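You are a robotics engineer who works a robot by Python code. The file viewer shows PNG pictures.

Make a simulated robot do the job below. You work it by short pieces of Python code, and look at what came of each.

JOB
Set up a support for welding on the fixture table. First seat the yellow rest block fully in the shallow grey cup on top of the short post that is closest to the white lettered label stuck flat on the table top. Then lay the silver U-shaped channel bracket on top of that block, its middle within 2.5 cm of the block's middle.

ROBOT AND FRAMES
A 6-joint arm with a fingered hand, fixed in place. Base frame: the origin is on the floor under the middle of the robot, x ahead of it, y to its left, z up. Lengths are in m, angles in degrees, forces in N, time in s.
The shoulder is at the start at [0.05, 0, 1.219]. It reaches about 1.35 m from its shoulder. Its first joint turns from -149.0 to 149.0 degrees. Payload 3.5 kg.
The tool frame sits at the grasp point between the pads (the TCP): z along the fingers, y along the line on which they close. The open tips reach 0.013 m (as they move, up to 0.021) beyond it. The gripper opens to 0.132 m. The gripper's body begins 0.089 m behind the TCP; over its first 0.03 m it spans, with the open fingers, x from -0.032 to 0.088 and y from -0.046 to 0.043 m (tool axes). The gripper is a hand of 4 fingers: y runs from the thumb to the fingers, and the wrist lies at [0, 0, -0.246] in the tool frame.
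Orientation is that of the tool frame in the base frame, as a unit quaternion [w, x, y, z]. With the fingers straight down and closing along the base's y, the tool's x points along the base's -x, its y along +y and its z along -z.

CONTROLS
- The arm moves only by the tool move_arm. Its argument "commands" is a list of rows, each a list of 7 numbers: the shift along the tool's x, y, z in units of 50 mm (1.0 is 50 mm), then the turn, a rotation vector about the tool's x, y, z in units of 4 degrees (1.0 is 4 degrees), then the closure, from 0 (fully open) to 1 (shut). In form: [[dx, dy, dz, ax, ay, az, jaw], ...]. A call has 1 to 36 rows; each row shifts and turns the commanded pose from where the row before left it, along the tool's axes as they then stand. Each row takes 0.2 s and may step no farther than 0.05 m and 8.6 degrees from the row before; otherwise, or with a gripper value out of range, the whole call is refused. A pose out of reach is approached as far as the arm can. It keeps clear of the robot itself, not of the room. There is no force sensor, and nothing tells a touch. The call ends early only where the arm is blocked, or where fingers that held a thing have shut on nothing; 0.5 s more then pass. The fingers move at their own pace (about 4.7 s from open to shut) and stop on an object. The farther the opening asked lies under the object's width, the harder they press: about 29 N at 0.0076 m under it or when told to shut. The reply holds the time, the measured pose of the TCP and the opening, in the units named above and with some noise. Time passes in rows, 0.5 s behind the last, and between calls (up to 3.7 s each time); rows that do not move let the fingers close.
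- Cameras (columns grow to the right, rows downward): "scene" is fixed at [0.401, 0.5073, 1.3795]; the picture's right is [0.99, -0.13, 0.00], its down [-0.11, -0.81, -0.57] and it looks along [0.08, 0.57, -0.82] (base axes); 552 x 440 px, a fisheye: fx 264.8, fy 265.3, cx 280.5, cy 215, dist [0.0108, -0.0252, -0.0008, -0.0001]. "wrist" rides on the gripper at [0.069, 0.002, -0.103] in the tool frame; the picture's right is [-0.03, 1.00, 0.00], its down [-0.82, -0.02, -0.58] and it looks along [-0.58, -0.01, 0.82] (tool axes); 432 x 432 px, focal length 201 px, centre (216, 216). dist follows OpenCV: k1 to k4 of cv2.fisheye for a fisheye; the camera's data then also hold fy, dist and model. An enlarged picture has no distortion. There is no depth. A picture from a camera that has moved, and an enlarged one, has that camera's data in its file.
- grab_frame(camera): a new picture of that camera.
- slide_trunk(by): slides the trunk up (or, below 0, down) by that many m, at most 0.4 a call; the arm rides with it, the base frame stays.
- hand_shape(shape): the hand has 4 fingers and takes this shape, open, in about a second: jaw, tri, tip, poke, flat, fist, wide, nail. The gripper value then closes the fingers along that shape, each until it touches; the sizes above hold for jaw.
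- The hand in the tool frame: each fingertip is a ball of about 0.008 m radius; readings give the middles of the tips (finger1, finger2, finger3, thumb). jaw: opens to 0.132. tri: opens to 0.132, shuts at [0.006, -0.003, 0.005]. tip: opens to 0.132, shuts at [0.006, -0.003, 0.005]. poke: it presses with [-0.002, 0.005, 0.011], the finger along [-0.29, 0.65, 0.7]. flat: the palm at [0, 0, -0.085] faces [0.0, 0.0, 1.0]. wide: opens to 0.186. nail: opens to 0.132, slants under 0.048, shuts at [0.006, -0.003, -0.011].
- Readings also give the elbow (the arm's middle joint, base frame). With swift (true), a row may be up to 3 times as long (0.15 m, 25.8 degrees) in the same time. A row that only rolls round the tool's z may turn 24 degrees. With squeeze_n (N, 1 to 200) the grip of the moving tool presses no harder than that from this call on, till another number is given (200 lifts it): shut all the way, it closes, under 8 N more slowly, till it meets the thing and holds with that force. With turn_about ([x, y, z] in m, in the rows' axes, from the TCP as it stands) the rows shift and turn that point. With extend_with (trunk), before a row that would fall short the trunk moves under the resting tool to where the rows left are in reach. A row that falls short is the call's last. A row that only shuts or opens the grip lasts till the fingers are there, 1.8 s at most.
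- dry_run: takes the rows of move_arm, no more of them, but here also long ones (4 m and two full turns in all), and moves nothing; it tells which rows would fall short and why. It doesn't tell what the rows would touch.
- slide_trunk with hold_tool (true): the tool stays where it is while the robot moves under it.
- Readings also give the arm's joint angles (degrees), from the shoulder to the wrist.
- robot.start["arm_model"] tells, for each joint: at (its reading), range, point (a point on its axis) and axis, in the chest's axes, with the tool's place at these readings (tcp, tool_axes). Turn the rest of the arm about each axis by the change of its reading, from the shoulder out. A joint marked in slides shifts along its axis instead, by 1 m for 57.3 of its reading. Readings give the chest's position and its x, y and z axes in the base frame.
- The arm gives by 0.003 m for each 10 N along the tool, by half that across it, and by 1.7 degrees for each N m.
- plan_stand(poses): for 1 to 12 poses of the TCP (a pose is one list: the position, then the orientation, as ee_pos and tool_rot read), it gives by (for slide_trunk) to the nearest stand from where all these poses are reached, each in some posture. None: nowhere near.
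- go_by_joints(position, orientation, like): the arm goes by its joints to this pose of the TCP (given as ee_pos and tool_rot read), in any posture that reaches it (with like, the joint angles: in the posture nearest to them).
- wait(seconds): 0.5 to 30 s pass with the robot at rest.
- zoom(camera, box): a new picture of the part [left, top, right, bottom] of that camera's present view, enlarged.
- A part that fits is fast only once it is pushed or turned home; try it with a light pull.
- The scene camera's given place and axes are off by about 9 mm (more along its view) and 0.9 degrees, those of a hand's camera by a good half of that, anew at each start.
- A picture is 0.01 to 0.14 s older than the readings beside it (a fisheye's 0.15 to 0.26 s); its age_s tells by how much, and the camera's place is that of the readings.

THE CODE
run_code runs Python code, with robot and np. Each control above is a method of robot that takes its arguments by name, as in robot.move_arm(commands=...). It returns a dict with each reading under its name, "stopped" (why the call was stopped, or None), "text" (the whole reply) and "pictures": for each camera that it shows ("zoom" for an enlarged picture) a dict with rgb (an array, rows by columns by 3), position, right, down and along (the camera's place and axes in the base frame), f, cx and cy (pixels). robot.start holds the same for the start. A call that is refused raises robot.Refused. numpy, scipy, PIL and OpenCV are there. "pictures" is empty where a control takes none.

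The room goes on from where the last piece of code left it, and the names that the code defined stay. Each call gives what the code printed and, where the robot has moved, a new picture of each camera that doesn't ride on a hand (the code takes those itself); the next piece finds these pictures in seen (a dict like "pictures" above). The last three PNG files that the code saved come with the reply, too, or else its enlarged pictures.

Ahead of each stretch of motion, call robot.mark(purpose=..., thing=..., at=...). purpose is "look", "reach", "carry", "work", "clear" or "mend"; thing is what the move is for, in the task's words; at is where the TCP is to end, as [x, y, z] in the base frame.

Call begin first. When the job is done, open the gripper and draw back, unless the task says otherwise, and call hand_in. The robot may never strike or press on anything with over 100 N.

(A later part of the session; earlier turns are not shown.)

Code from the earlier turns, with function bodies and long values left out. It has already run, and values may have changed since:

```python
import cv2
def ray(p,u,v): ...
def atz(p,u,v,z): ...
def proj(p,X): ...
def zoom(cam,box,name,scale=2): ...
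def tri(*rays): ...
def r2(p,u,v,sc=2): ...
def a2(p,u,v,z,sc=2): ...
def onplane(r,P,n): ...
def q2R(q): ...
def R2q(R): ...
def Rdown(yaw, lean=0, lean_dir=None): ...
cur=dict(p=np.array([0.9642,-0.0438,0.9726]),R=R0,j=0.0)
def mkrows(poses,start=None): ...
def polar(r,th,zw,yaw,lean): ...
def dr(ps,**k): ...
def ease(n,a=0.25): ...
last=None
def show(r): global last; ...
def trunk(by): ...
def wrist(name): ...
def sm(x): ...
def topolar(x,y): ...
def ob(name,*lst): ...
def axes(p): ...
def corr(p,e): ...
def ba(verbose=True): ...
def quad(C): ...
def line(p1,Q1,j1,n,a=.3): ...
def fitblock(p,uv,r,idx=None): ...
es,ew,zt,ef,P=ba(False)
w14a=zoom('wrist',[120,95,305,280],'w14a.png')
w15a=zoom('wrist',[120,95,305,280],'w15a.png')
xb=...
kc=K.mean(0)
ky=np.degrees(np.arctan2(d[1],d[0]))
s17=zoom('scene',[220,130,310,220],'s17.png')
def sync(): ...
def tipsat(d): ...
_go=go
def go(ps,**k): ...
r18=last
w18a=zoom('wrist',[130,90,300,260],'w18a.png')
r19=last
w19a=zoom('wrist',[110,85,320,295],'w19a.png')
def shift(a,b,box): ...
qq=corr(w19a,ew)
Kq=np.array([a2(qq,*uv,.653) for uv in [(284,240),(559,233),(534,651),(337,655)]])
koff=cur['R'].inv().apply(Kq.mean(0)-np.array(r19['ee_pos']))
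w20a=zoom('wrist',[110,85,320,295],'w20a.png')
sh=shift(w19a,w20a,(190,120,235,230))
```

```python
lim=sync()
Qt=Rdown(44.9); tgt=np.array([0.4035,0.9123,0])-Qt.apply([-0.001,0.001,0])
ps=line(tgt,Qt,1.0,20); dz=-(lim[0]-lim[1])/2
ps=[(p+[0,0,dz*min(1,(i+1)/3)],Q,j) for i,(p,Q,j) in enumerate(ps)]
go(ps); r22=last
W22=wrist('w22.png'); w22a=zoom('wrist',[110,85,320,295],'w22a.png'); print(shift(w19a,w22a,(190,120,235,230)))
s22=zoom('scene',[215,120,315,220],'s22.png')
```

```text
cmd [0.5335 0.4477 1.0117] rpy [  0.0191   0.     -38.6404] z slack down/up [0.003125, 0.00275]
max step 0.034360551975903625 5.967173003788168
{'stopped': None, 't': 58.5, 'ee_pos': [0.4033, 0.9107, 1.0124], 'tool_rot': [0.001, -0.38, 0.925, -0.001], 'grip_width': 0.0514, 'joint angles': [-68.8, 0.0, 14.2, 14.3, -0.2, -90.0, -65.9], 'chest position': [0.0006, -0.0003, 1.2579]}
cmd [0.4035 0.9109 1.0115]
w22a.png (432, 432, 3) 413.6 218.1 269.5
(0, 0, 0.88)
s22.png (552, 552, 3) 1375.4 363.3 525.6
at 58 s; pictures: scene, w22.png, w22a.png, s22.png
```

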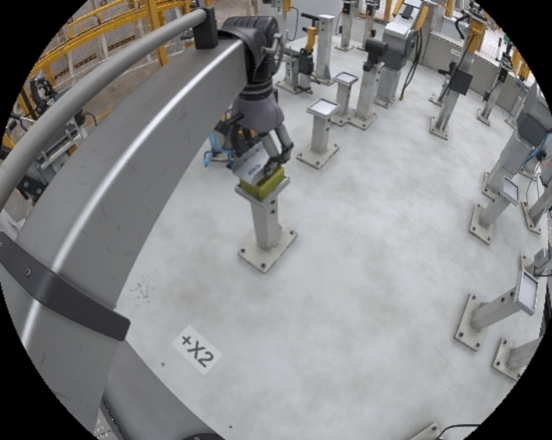

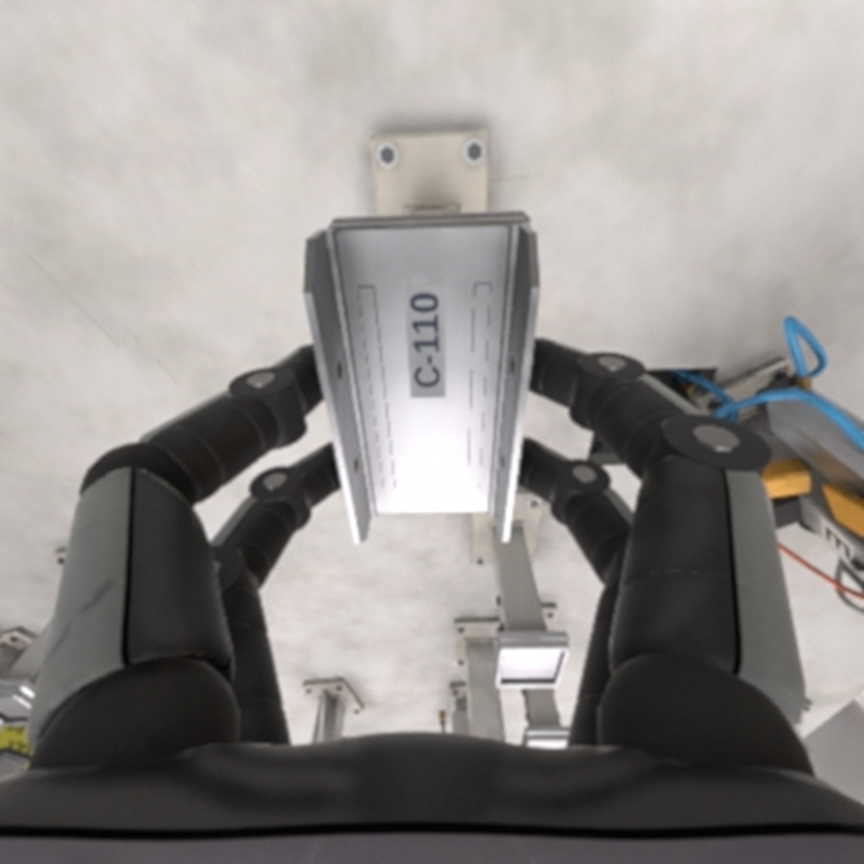

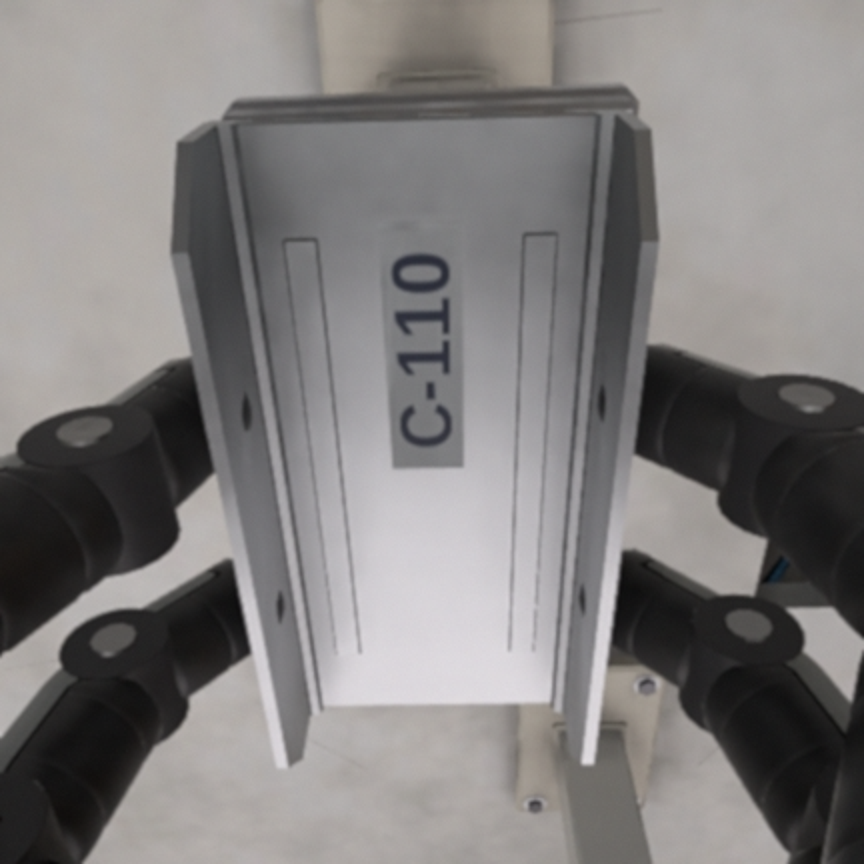

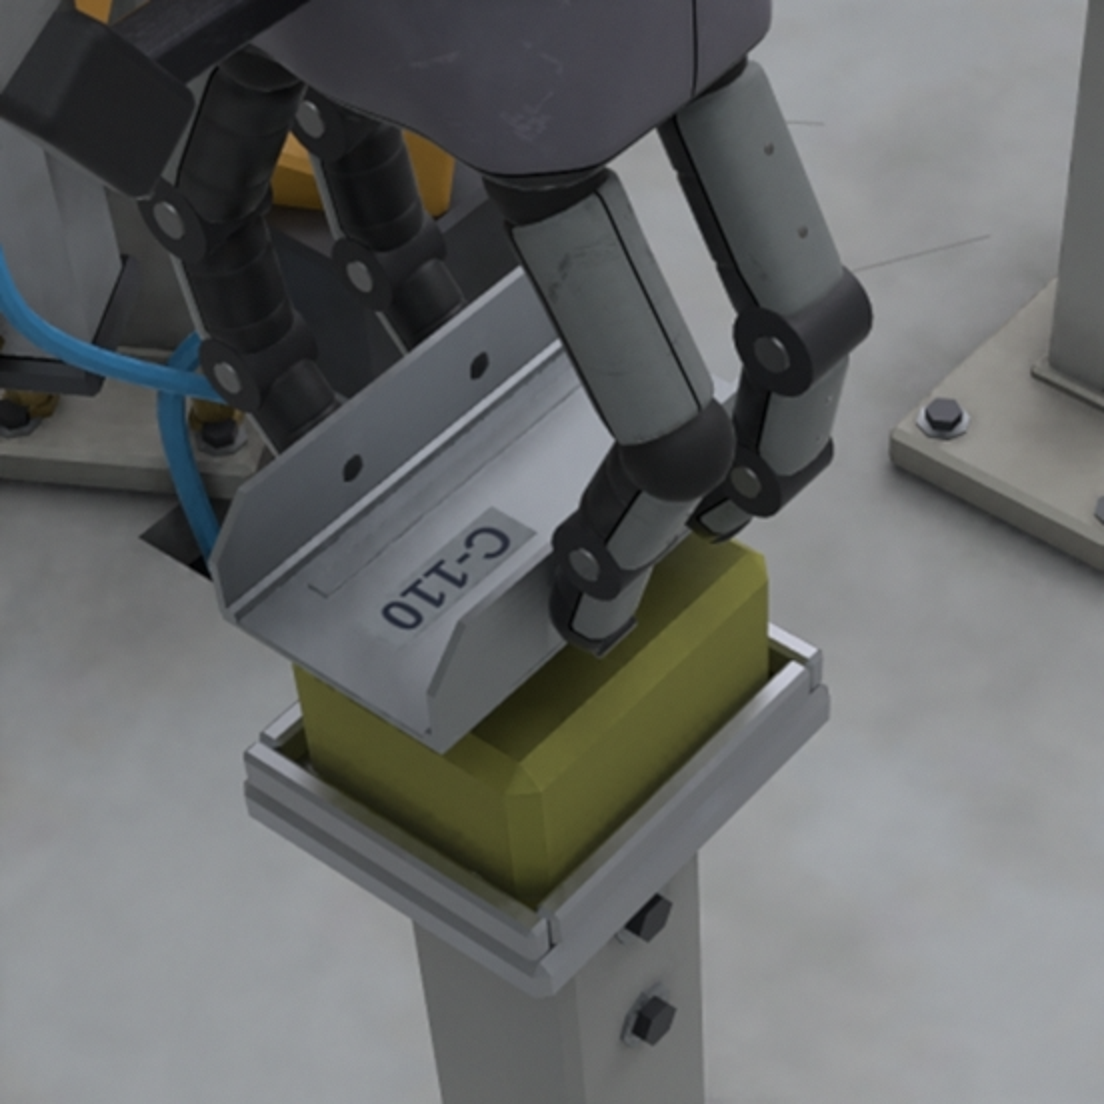

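```python
print('block settle at release (px)',shift(w14a,w15a,(300,160,370,200)),shift(w14a,w15a,(40,160,110,200)),shift(w14a,w15a,(300,395,340,425)))
qs=corr(s22,es);qw=corr(w22a,ew)
t1=tri(r2(qw,392,467),r2(qs,534,531));t2=tri(r2(qw,463,466),r2(qs,491,507));print(t1,t2)
q=corr(s17,es); 
for z in (.972,.974): 
    Bq=np.array([a2(q,*uv,z) for uv in [(515,718),(273,574),(537,353),(774,483)]]);quad(Bq)
trunk(-0.0215); r23=last
w23a=zoom('wrist',[110,85,320,295],'w23a.png'); print(shift(w22a,w23a,(190,120,235,230)))
s23=zoom('scene',[215,120,315,220],'s23.png')
```

```text
block settle at release (px) (-297, -76, 0.81) (7, -14, 0.72) (0, 0, 0.98)
(array([0.405 , 0.9045, 0.9994]), [0.0002, 0.0002]) (array([0.3972, 0.9133, 0.9985]), [0.0002, 0.0002])
[0.4038 0.9161 0.972 ] [(0.0569, 135.1), (0.0731, 44.6), (0.0572, -45.5), (0.0725, -135.6)]
[0.4037 0.9141 0.974 ] [(0.0566, 135.1), (0.0727, 44.6), (0.0569, -45.5), (0.0722, -135.6)]
{'stopped': None, 't': 59.4, 'ee_pos': [0.4043, 0.91, 0.9913], 'tool_rot': [0.001, -0.38, 0.925, -0.001], 'grip_width': 0.0516, 'joint angles': [-68.8, 0.0, 14.2, 14.3, -0.2, -90.0, -65.9], 'chest position': [0.0004, -0.0011, 1.2382]}
cmd [0.4035 0.9109 0.99  ]
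w23a.png (432, 432, 3) 413.6 218.1 269.5
(1, 1, 0.98)
s23.png (552, 552, 3) 1375.4 363.3 525.6
at 59 s; pictures: scene, w23a.png, s23.png
```

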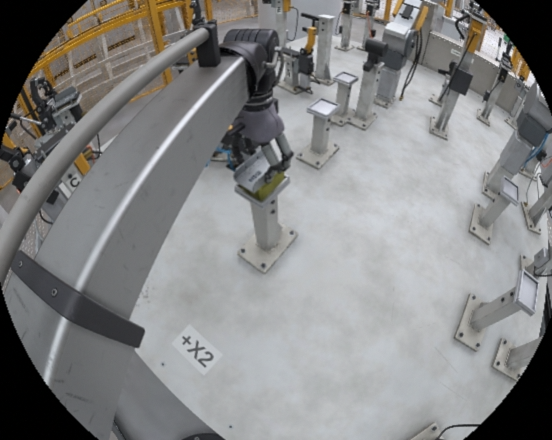

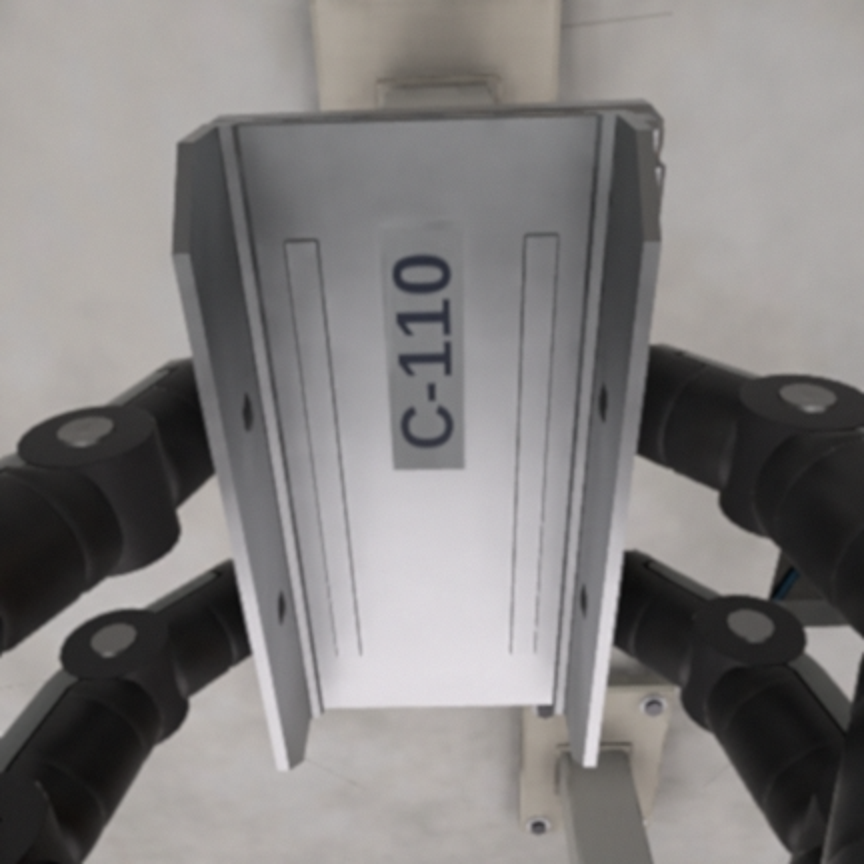

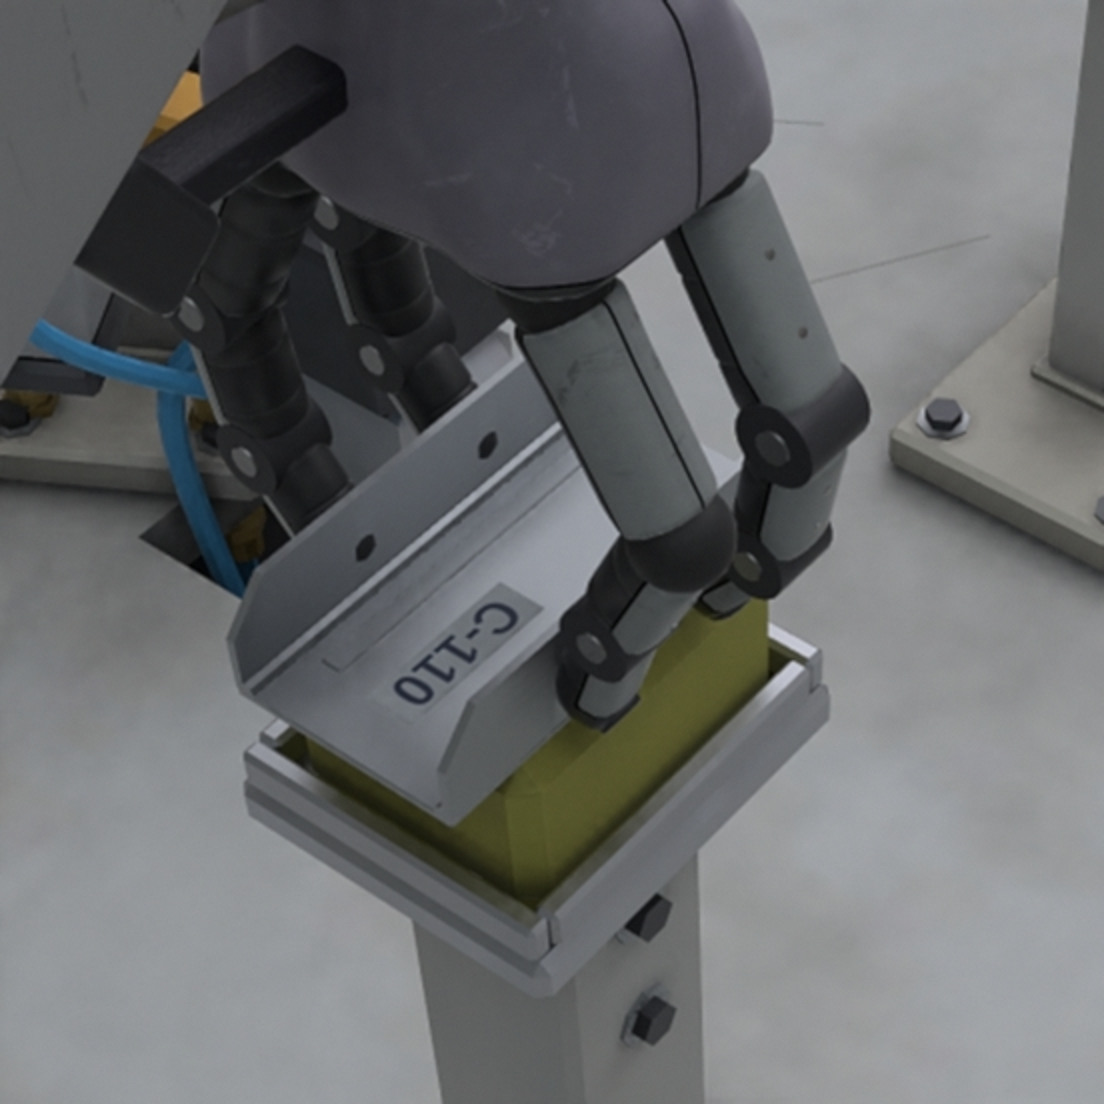

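```python
robot.mark(purpose='clear',thing='silver U-shaped channel bracket',at=[0.345,0.762,1.047])
go([(cur['p'],cur['R'],0.25)]); print(last['fingertips'])
assert last['grip_width']>0.085
trunk(0.057); r24=last
W24=wrist('w24.png'); w24a=zoom('wrist',[130,85,300,255],'w24a.png')
s24=zoom('scene',[215,120,315,220],'s24.png')
```

```text
max step 0.0 0.0
{'stopped': None, 't': 61.2, 'ee_pos': [0.4035, 0.9108, 0.99], 'tool_rot': [0.001, -0.38, 0.925, -0.001], 'grip_width': 0.0962, 'joint angles': [-68.8, 0.0, 14.2, 14.3, -0.2, -90.0, -65.9], 'chest position': [-0.0, 0.0004, 1.2363]}
cmd [0.4035 0.9109 0.99  ]
[[0.0178, 0.0567, 0.0045], [-0.0177, 0.0573, 0.0053], [-0.0178, -0.057, 0.0051], [0.0179, -0.0569, 0.0053]]
{'stopped': None, 't': 62.5, 'ee_pos': [0.4047, 0.9109, 1.0479], 'tool_rot': [0.0, -0.38, 0.925, -0.001], 'grip_width': 0.0962, 'joint angles': [-68.8, 0.0, 14.2, 14.3, -0.2, -90.0, -65.9], 'chest position': [0.0001, -0.0003, 1.294]}
cmd [0.4035 0.9109 1.047 ]
w24a.png (432, 432, 3) 510.9 218.5 332.9
s24.png (552, 552, 3) 1375.4 363.3 525.6
at 63 s; pictures: scene, w24.png, w24a.png, s24.png
```

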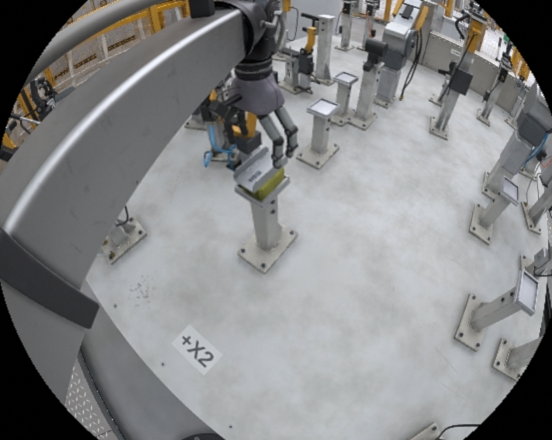

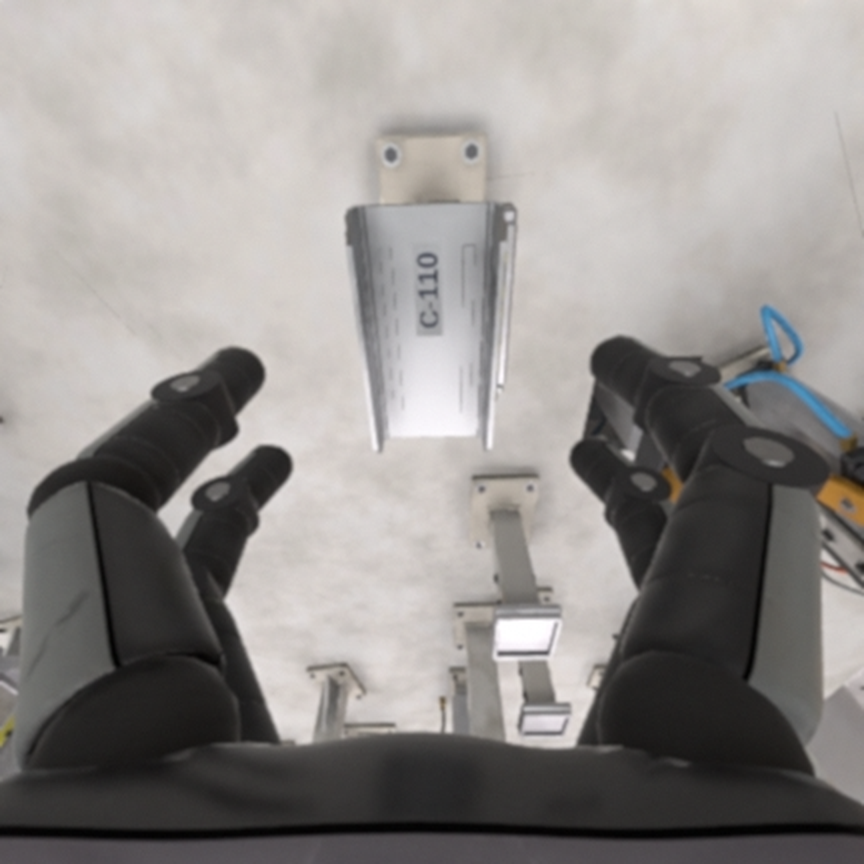

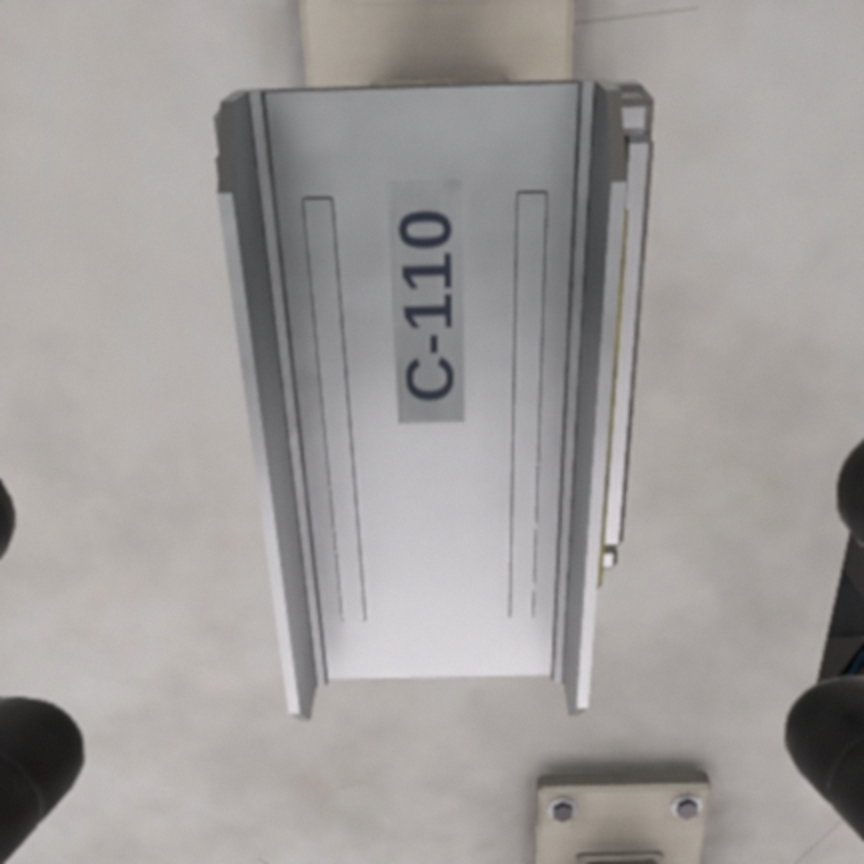

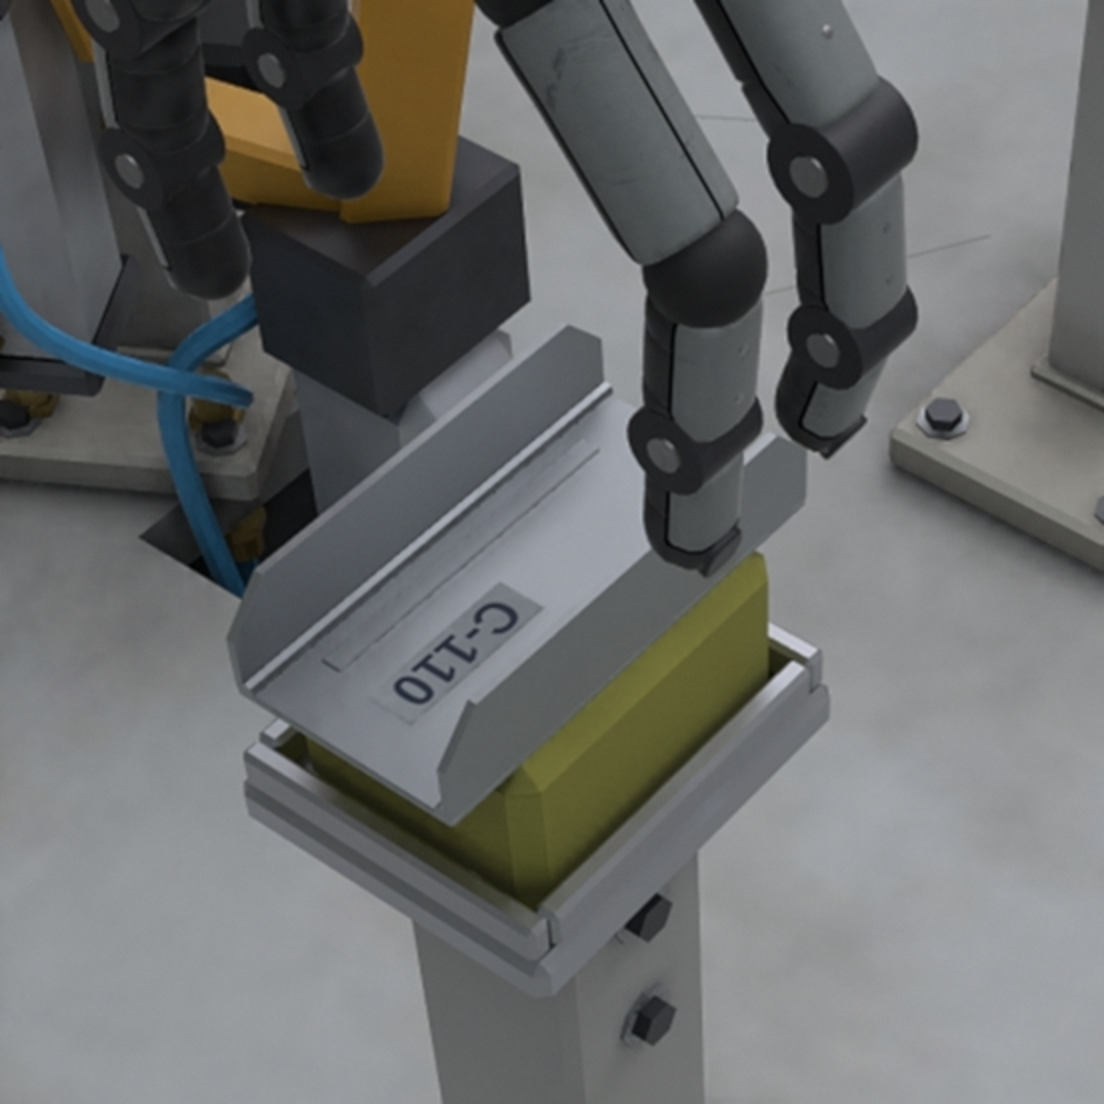

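```python
go(line([0.345,0.762],cur['R'],0.0,7))
qq=corr(w24a,ew)
Kq=np.array([a2(qq,*uv,.9763) for uv in [(303,198),(548,191),(534,617),(343,622)]]);quad(Kq)
print('bracket - block (wrist)',Kq.mean(0)-xb[:3])
qs=corr(s24,es)
Ks=np.array([a2(qs,*uv,1.0) for uv in [(474,703),(257,570),(570,326),(777,436)]]);quad(Ks);print('bracket - block (scene)',Ks.mean(0)-Bq.mean(0))
W25=wrist('w25.png'); s25=zoom('scene',[215,120,315,220],'s25.png')
```

```text
max step 0.03261431126931207 0.0
{'stopped': None, 't': 64.5, 'ee_pos': [0.3463, 0.761, 1.0471], 'tool_rot': [0.001, -0.38, 0.925, -0.001], 'grip_width': 0.1316, 'joint angles': [-68.8, 0.0, 9.6, 9.7, -0.2, -90.0, -65.9], 'chest position': [-0.0, -0.0005, 1.294]}
cmd [0.345 0.762 1.047]
[0.4032 0.9111 0.9763] [(0.039, 134.5), (0.0799, 44.5), (0.039, -45.2), (0.0801, -135.4)]
bracket - block (wrist) [-0.0008 -0.0012  0.002 ]
[0.4037 0.9122 1.    ] [(0.0557, 134.1), (0.0906, 43.3), (0.054, -45.7), (0.0908, -135.7)]
bracket - block (scene) [-0.0001 -0.0019  0.026 ]
s25.png (552, 552, 3) 1375.4 363.3 525.6
at 65 s; pictures: scene, w25.png, s25.png
```

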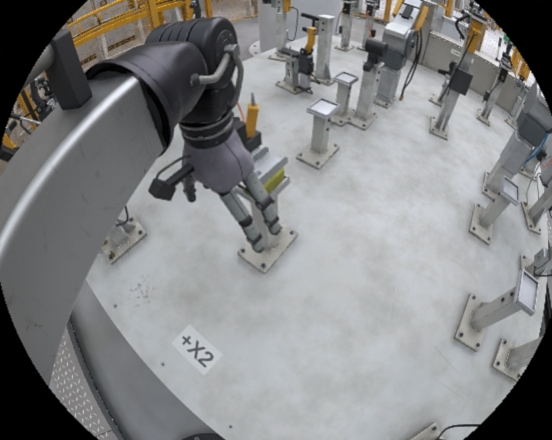

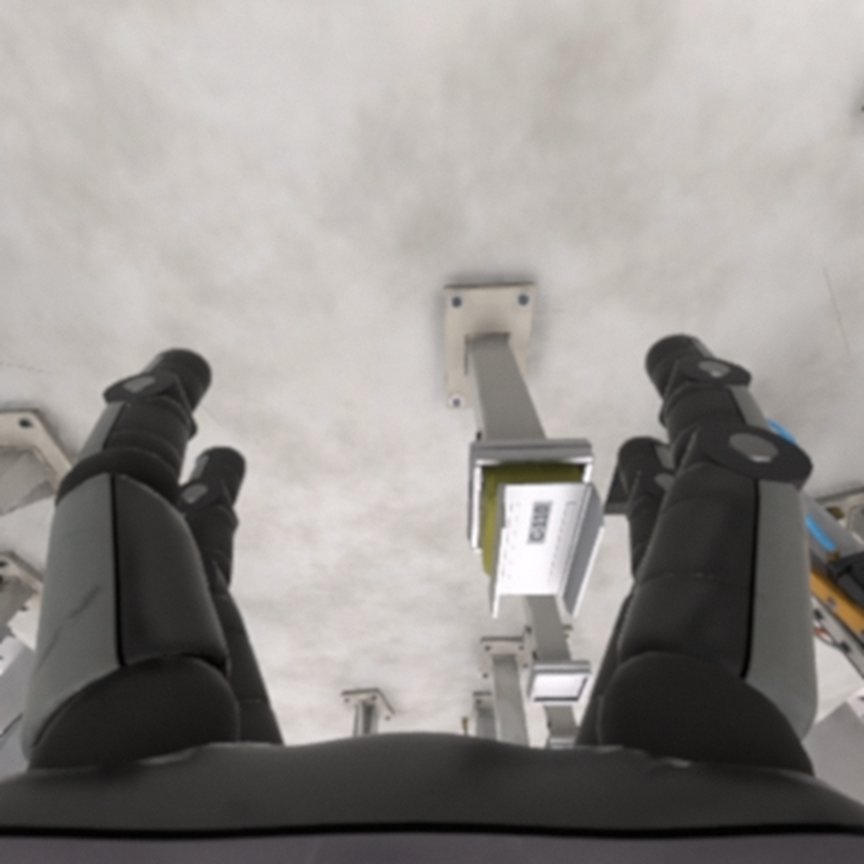

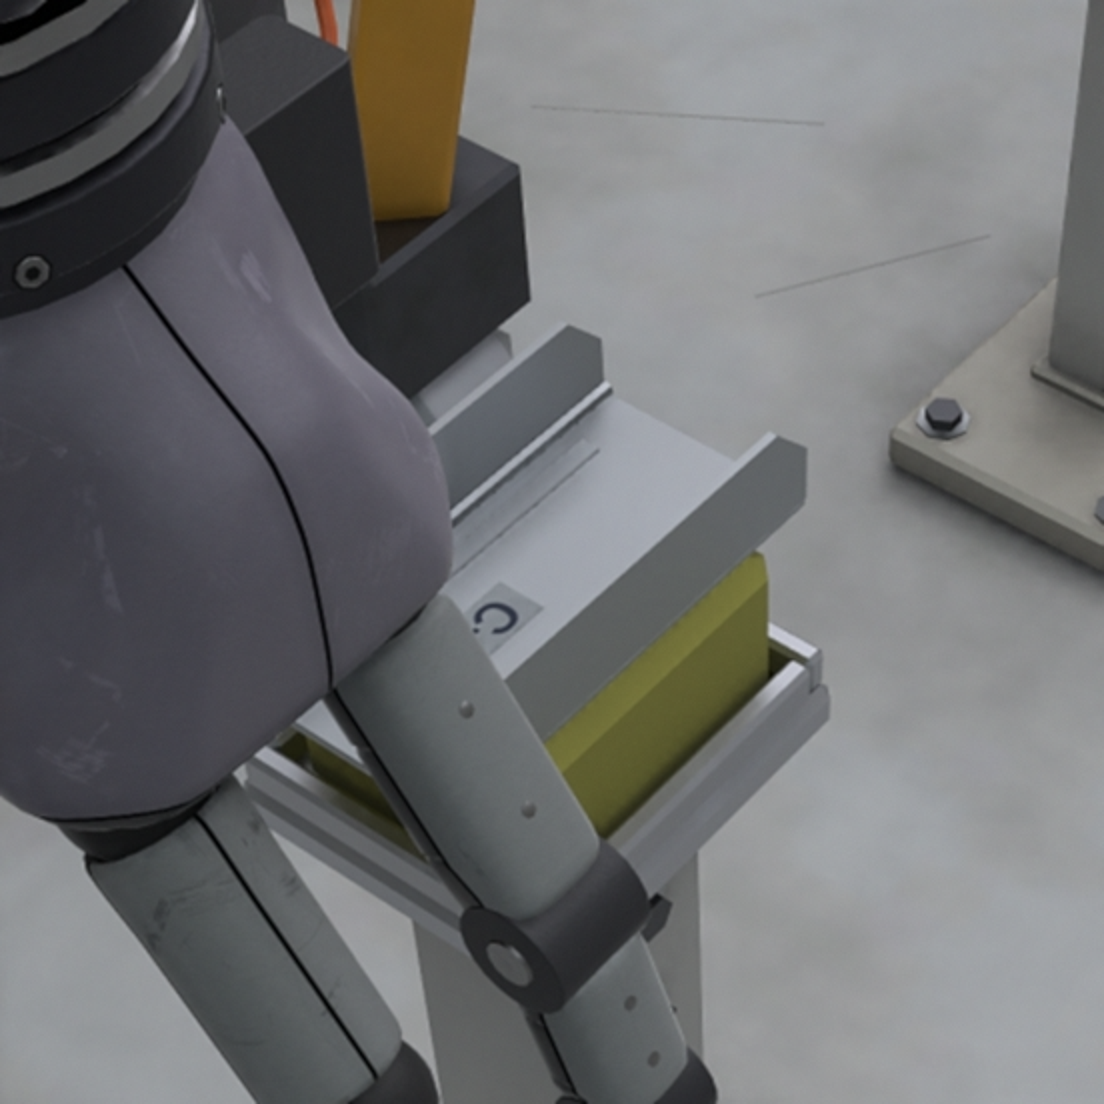

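Request:
hand_in()

```text
Handed in.
```

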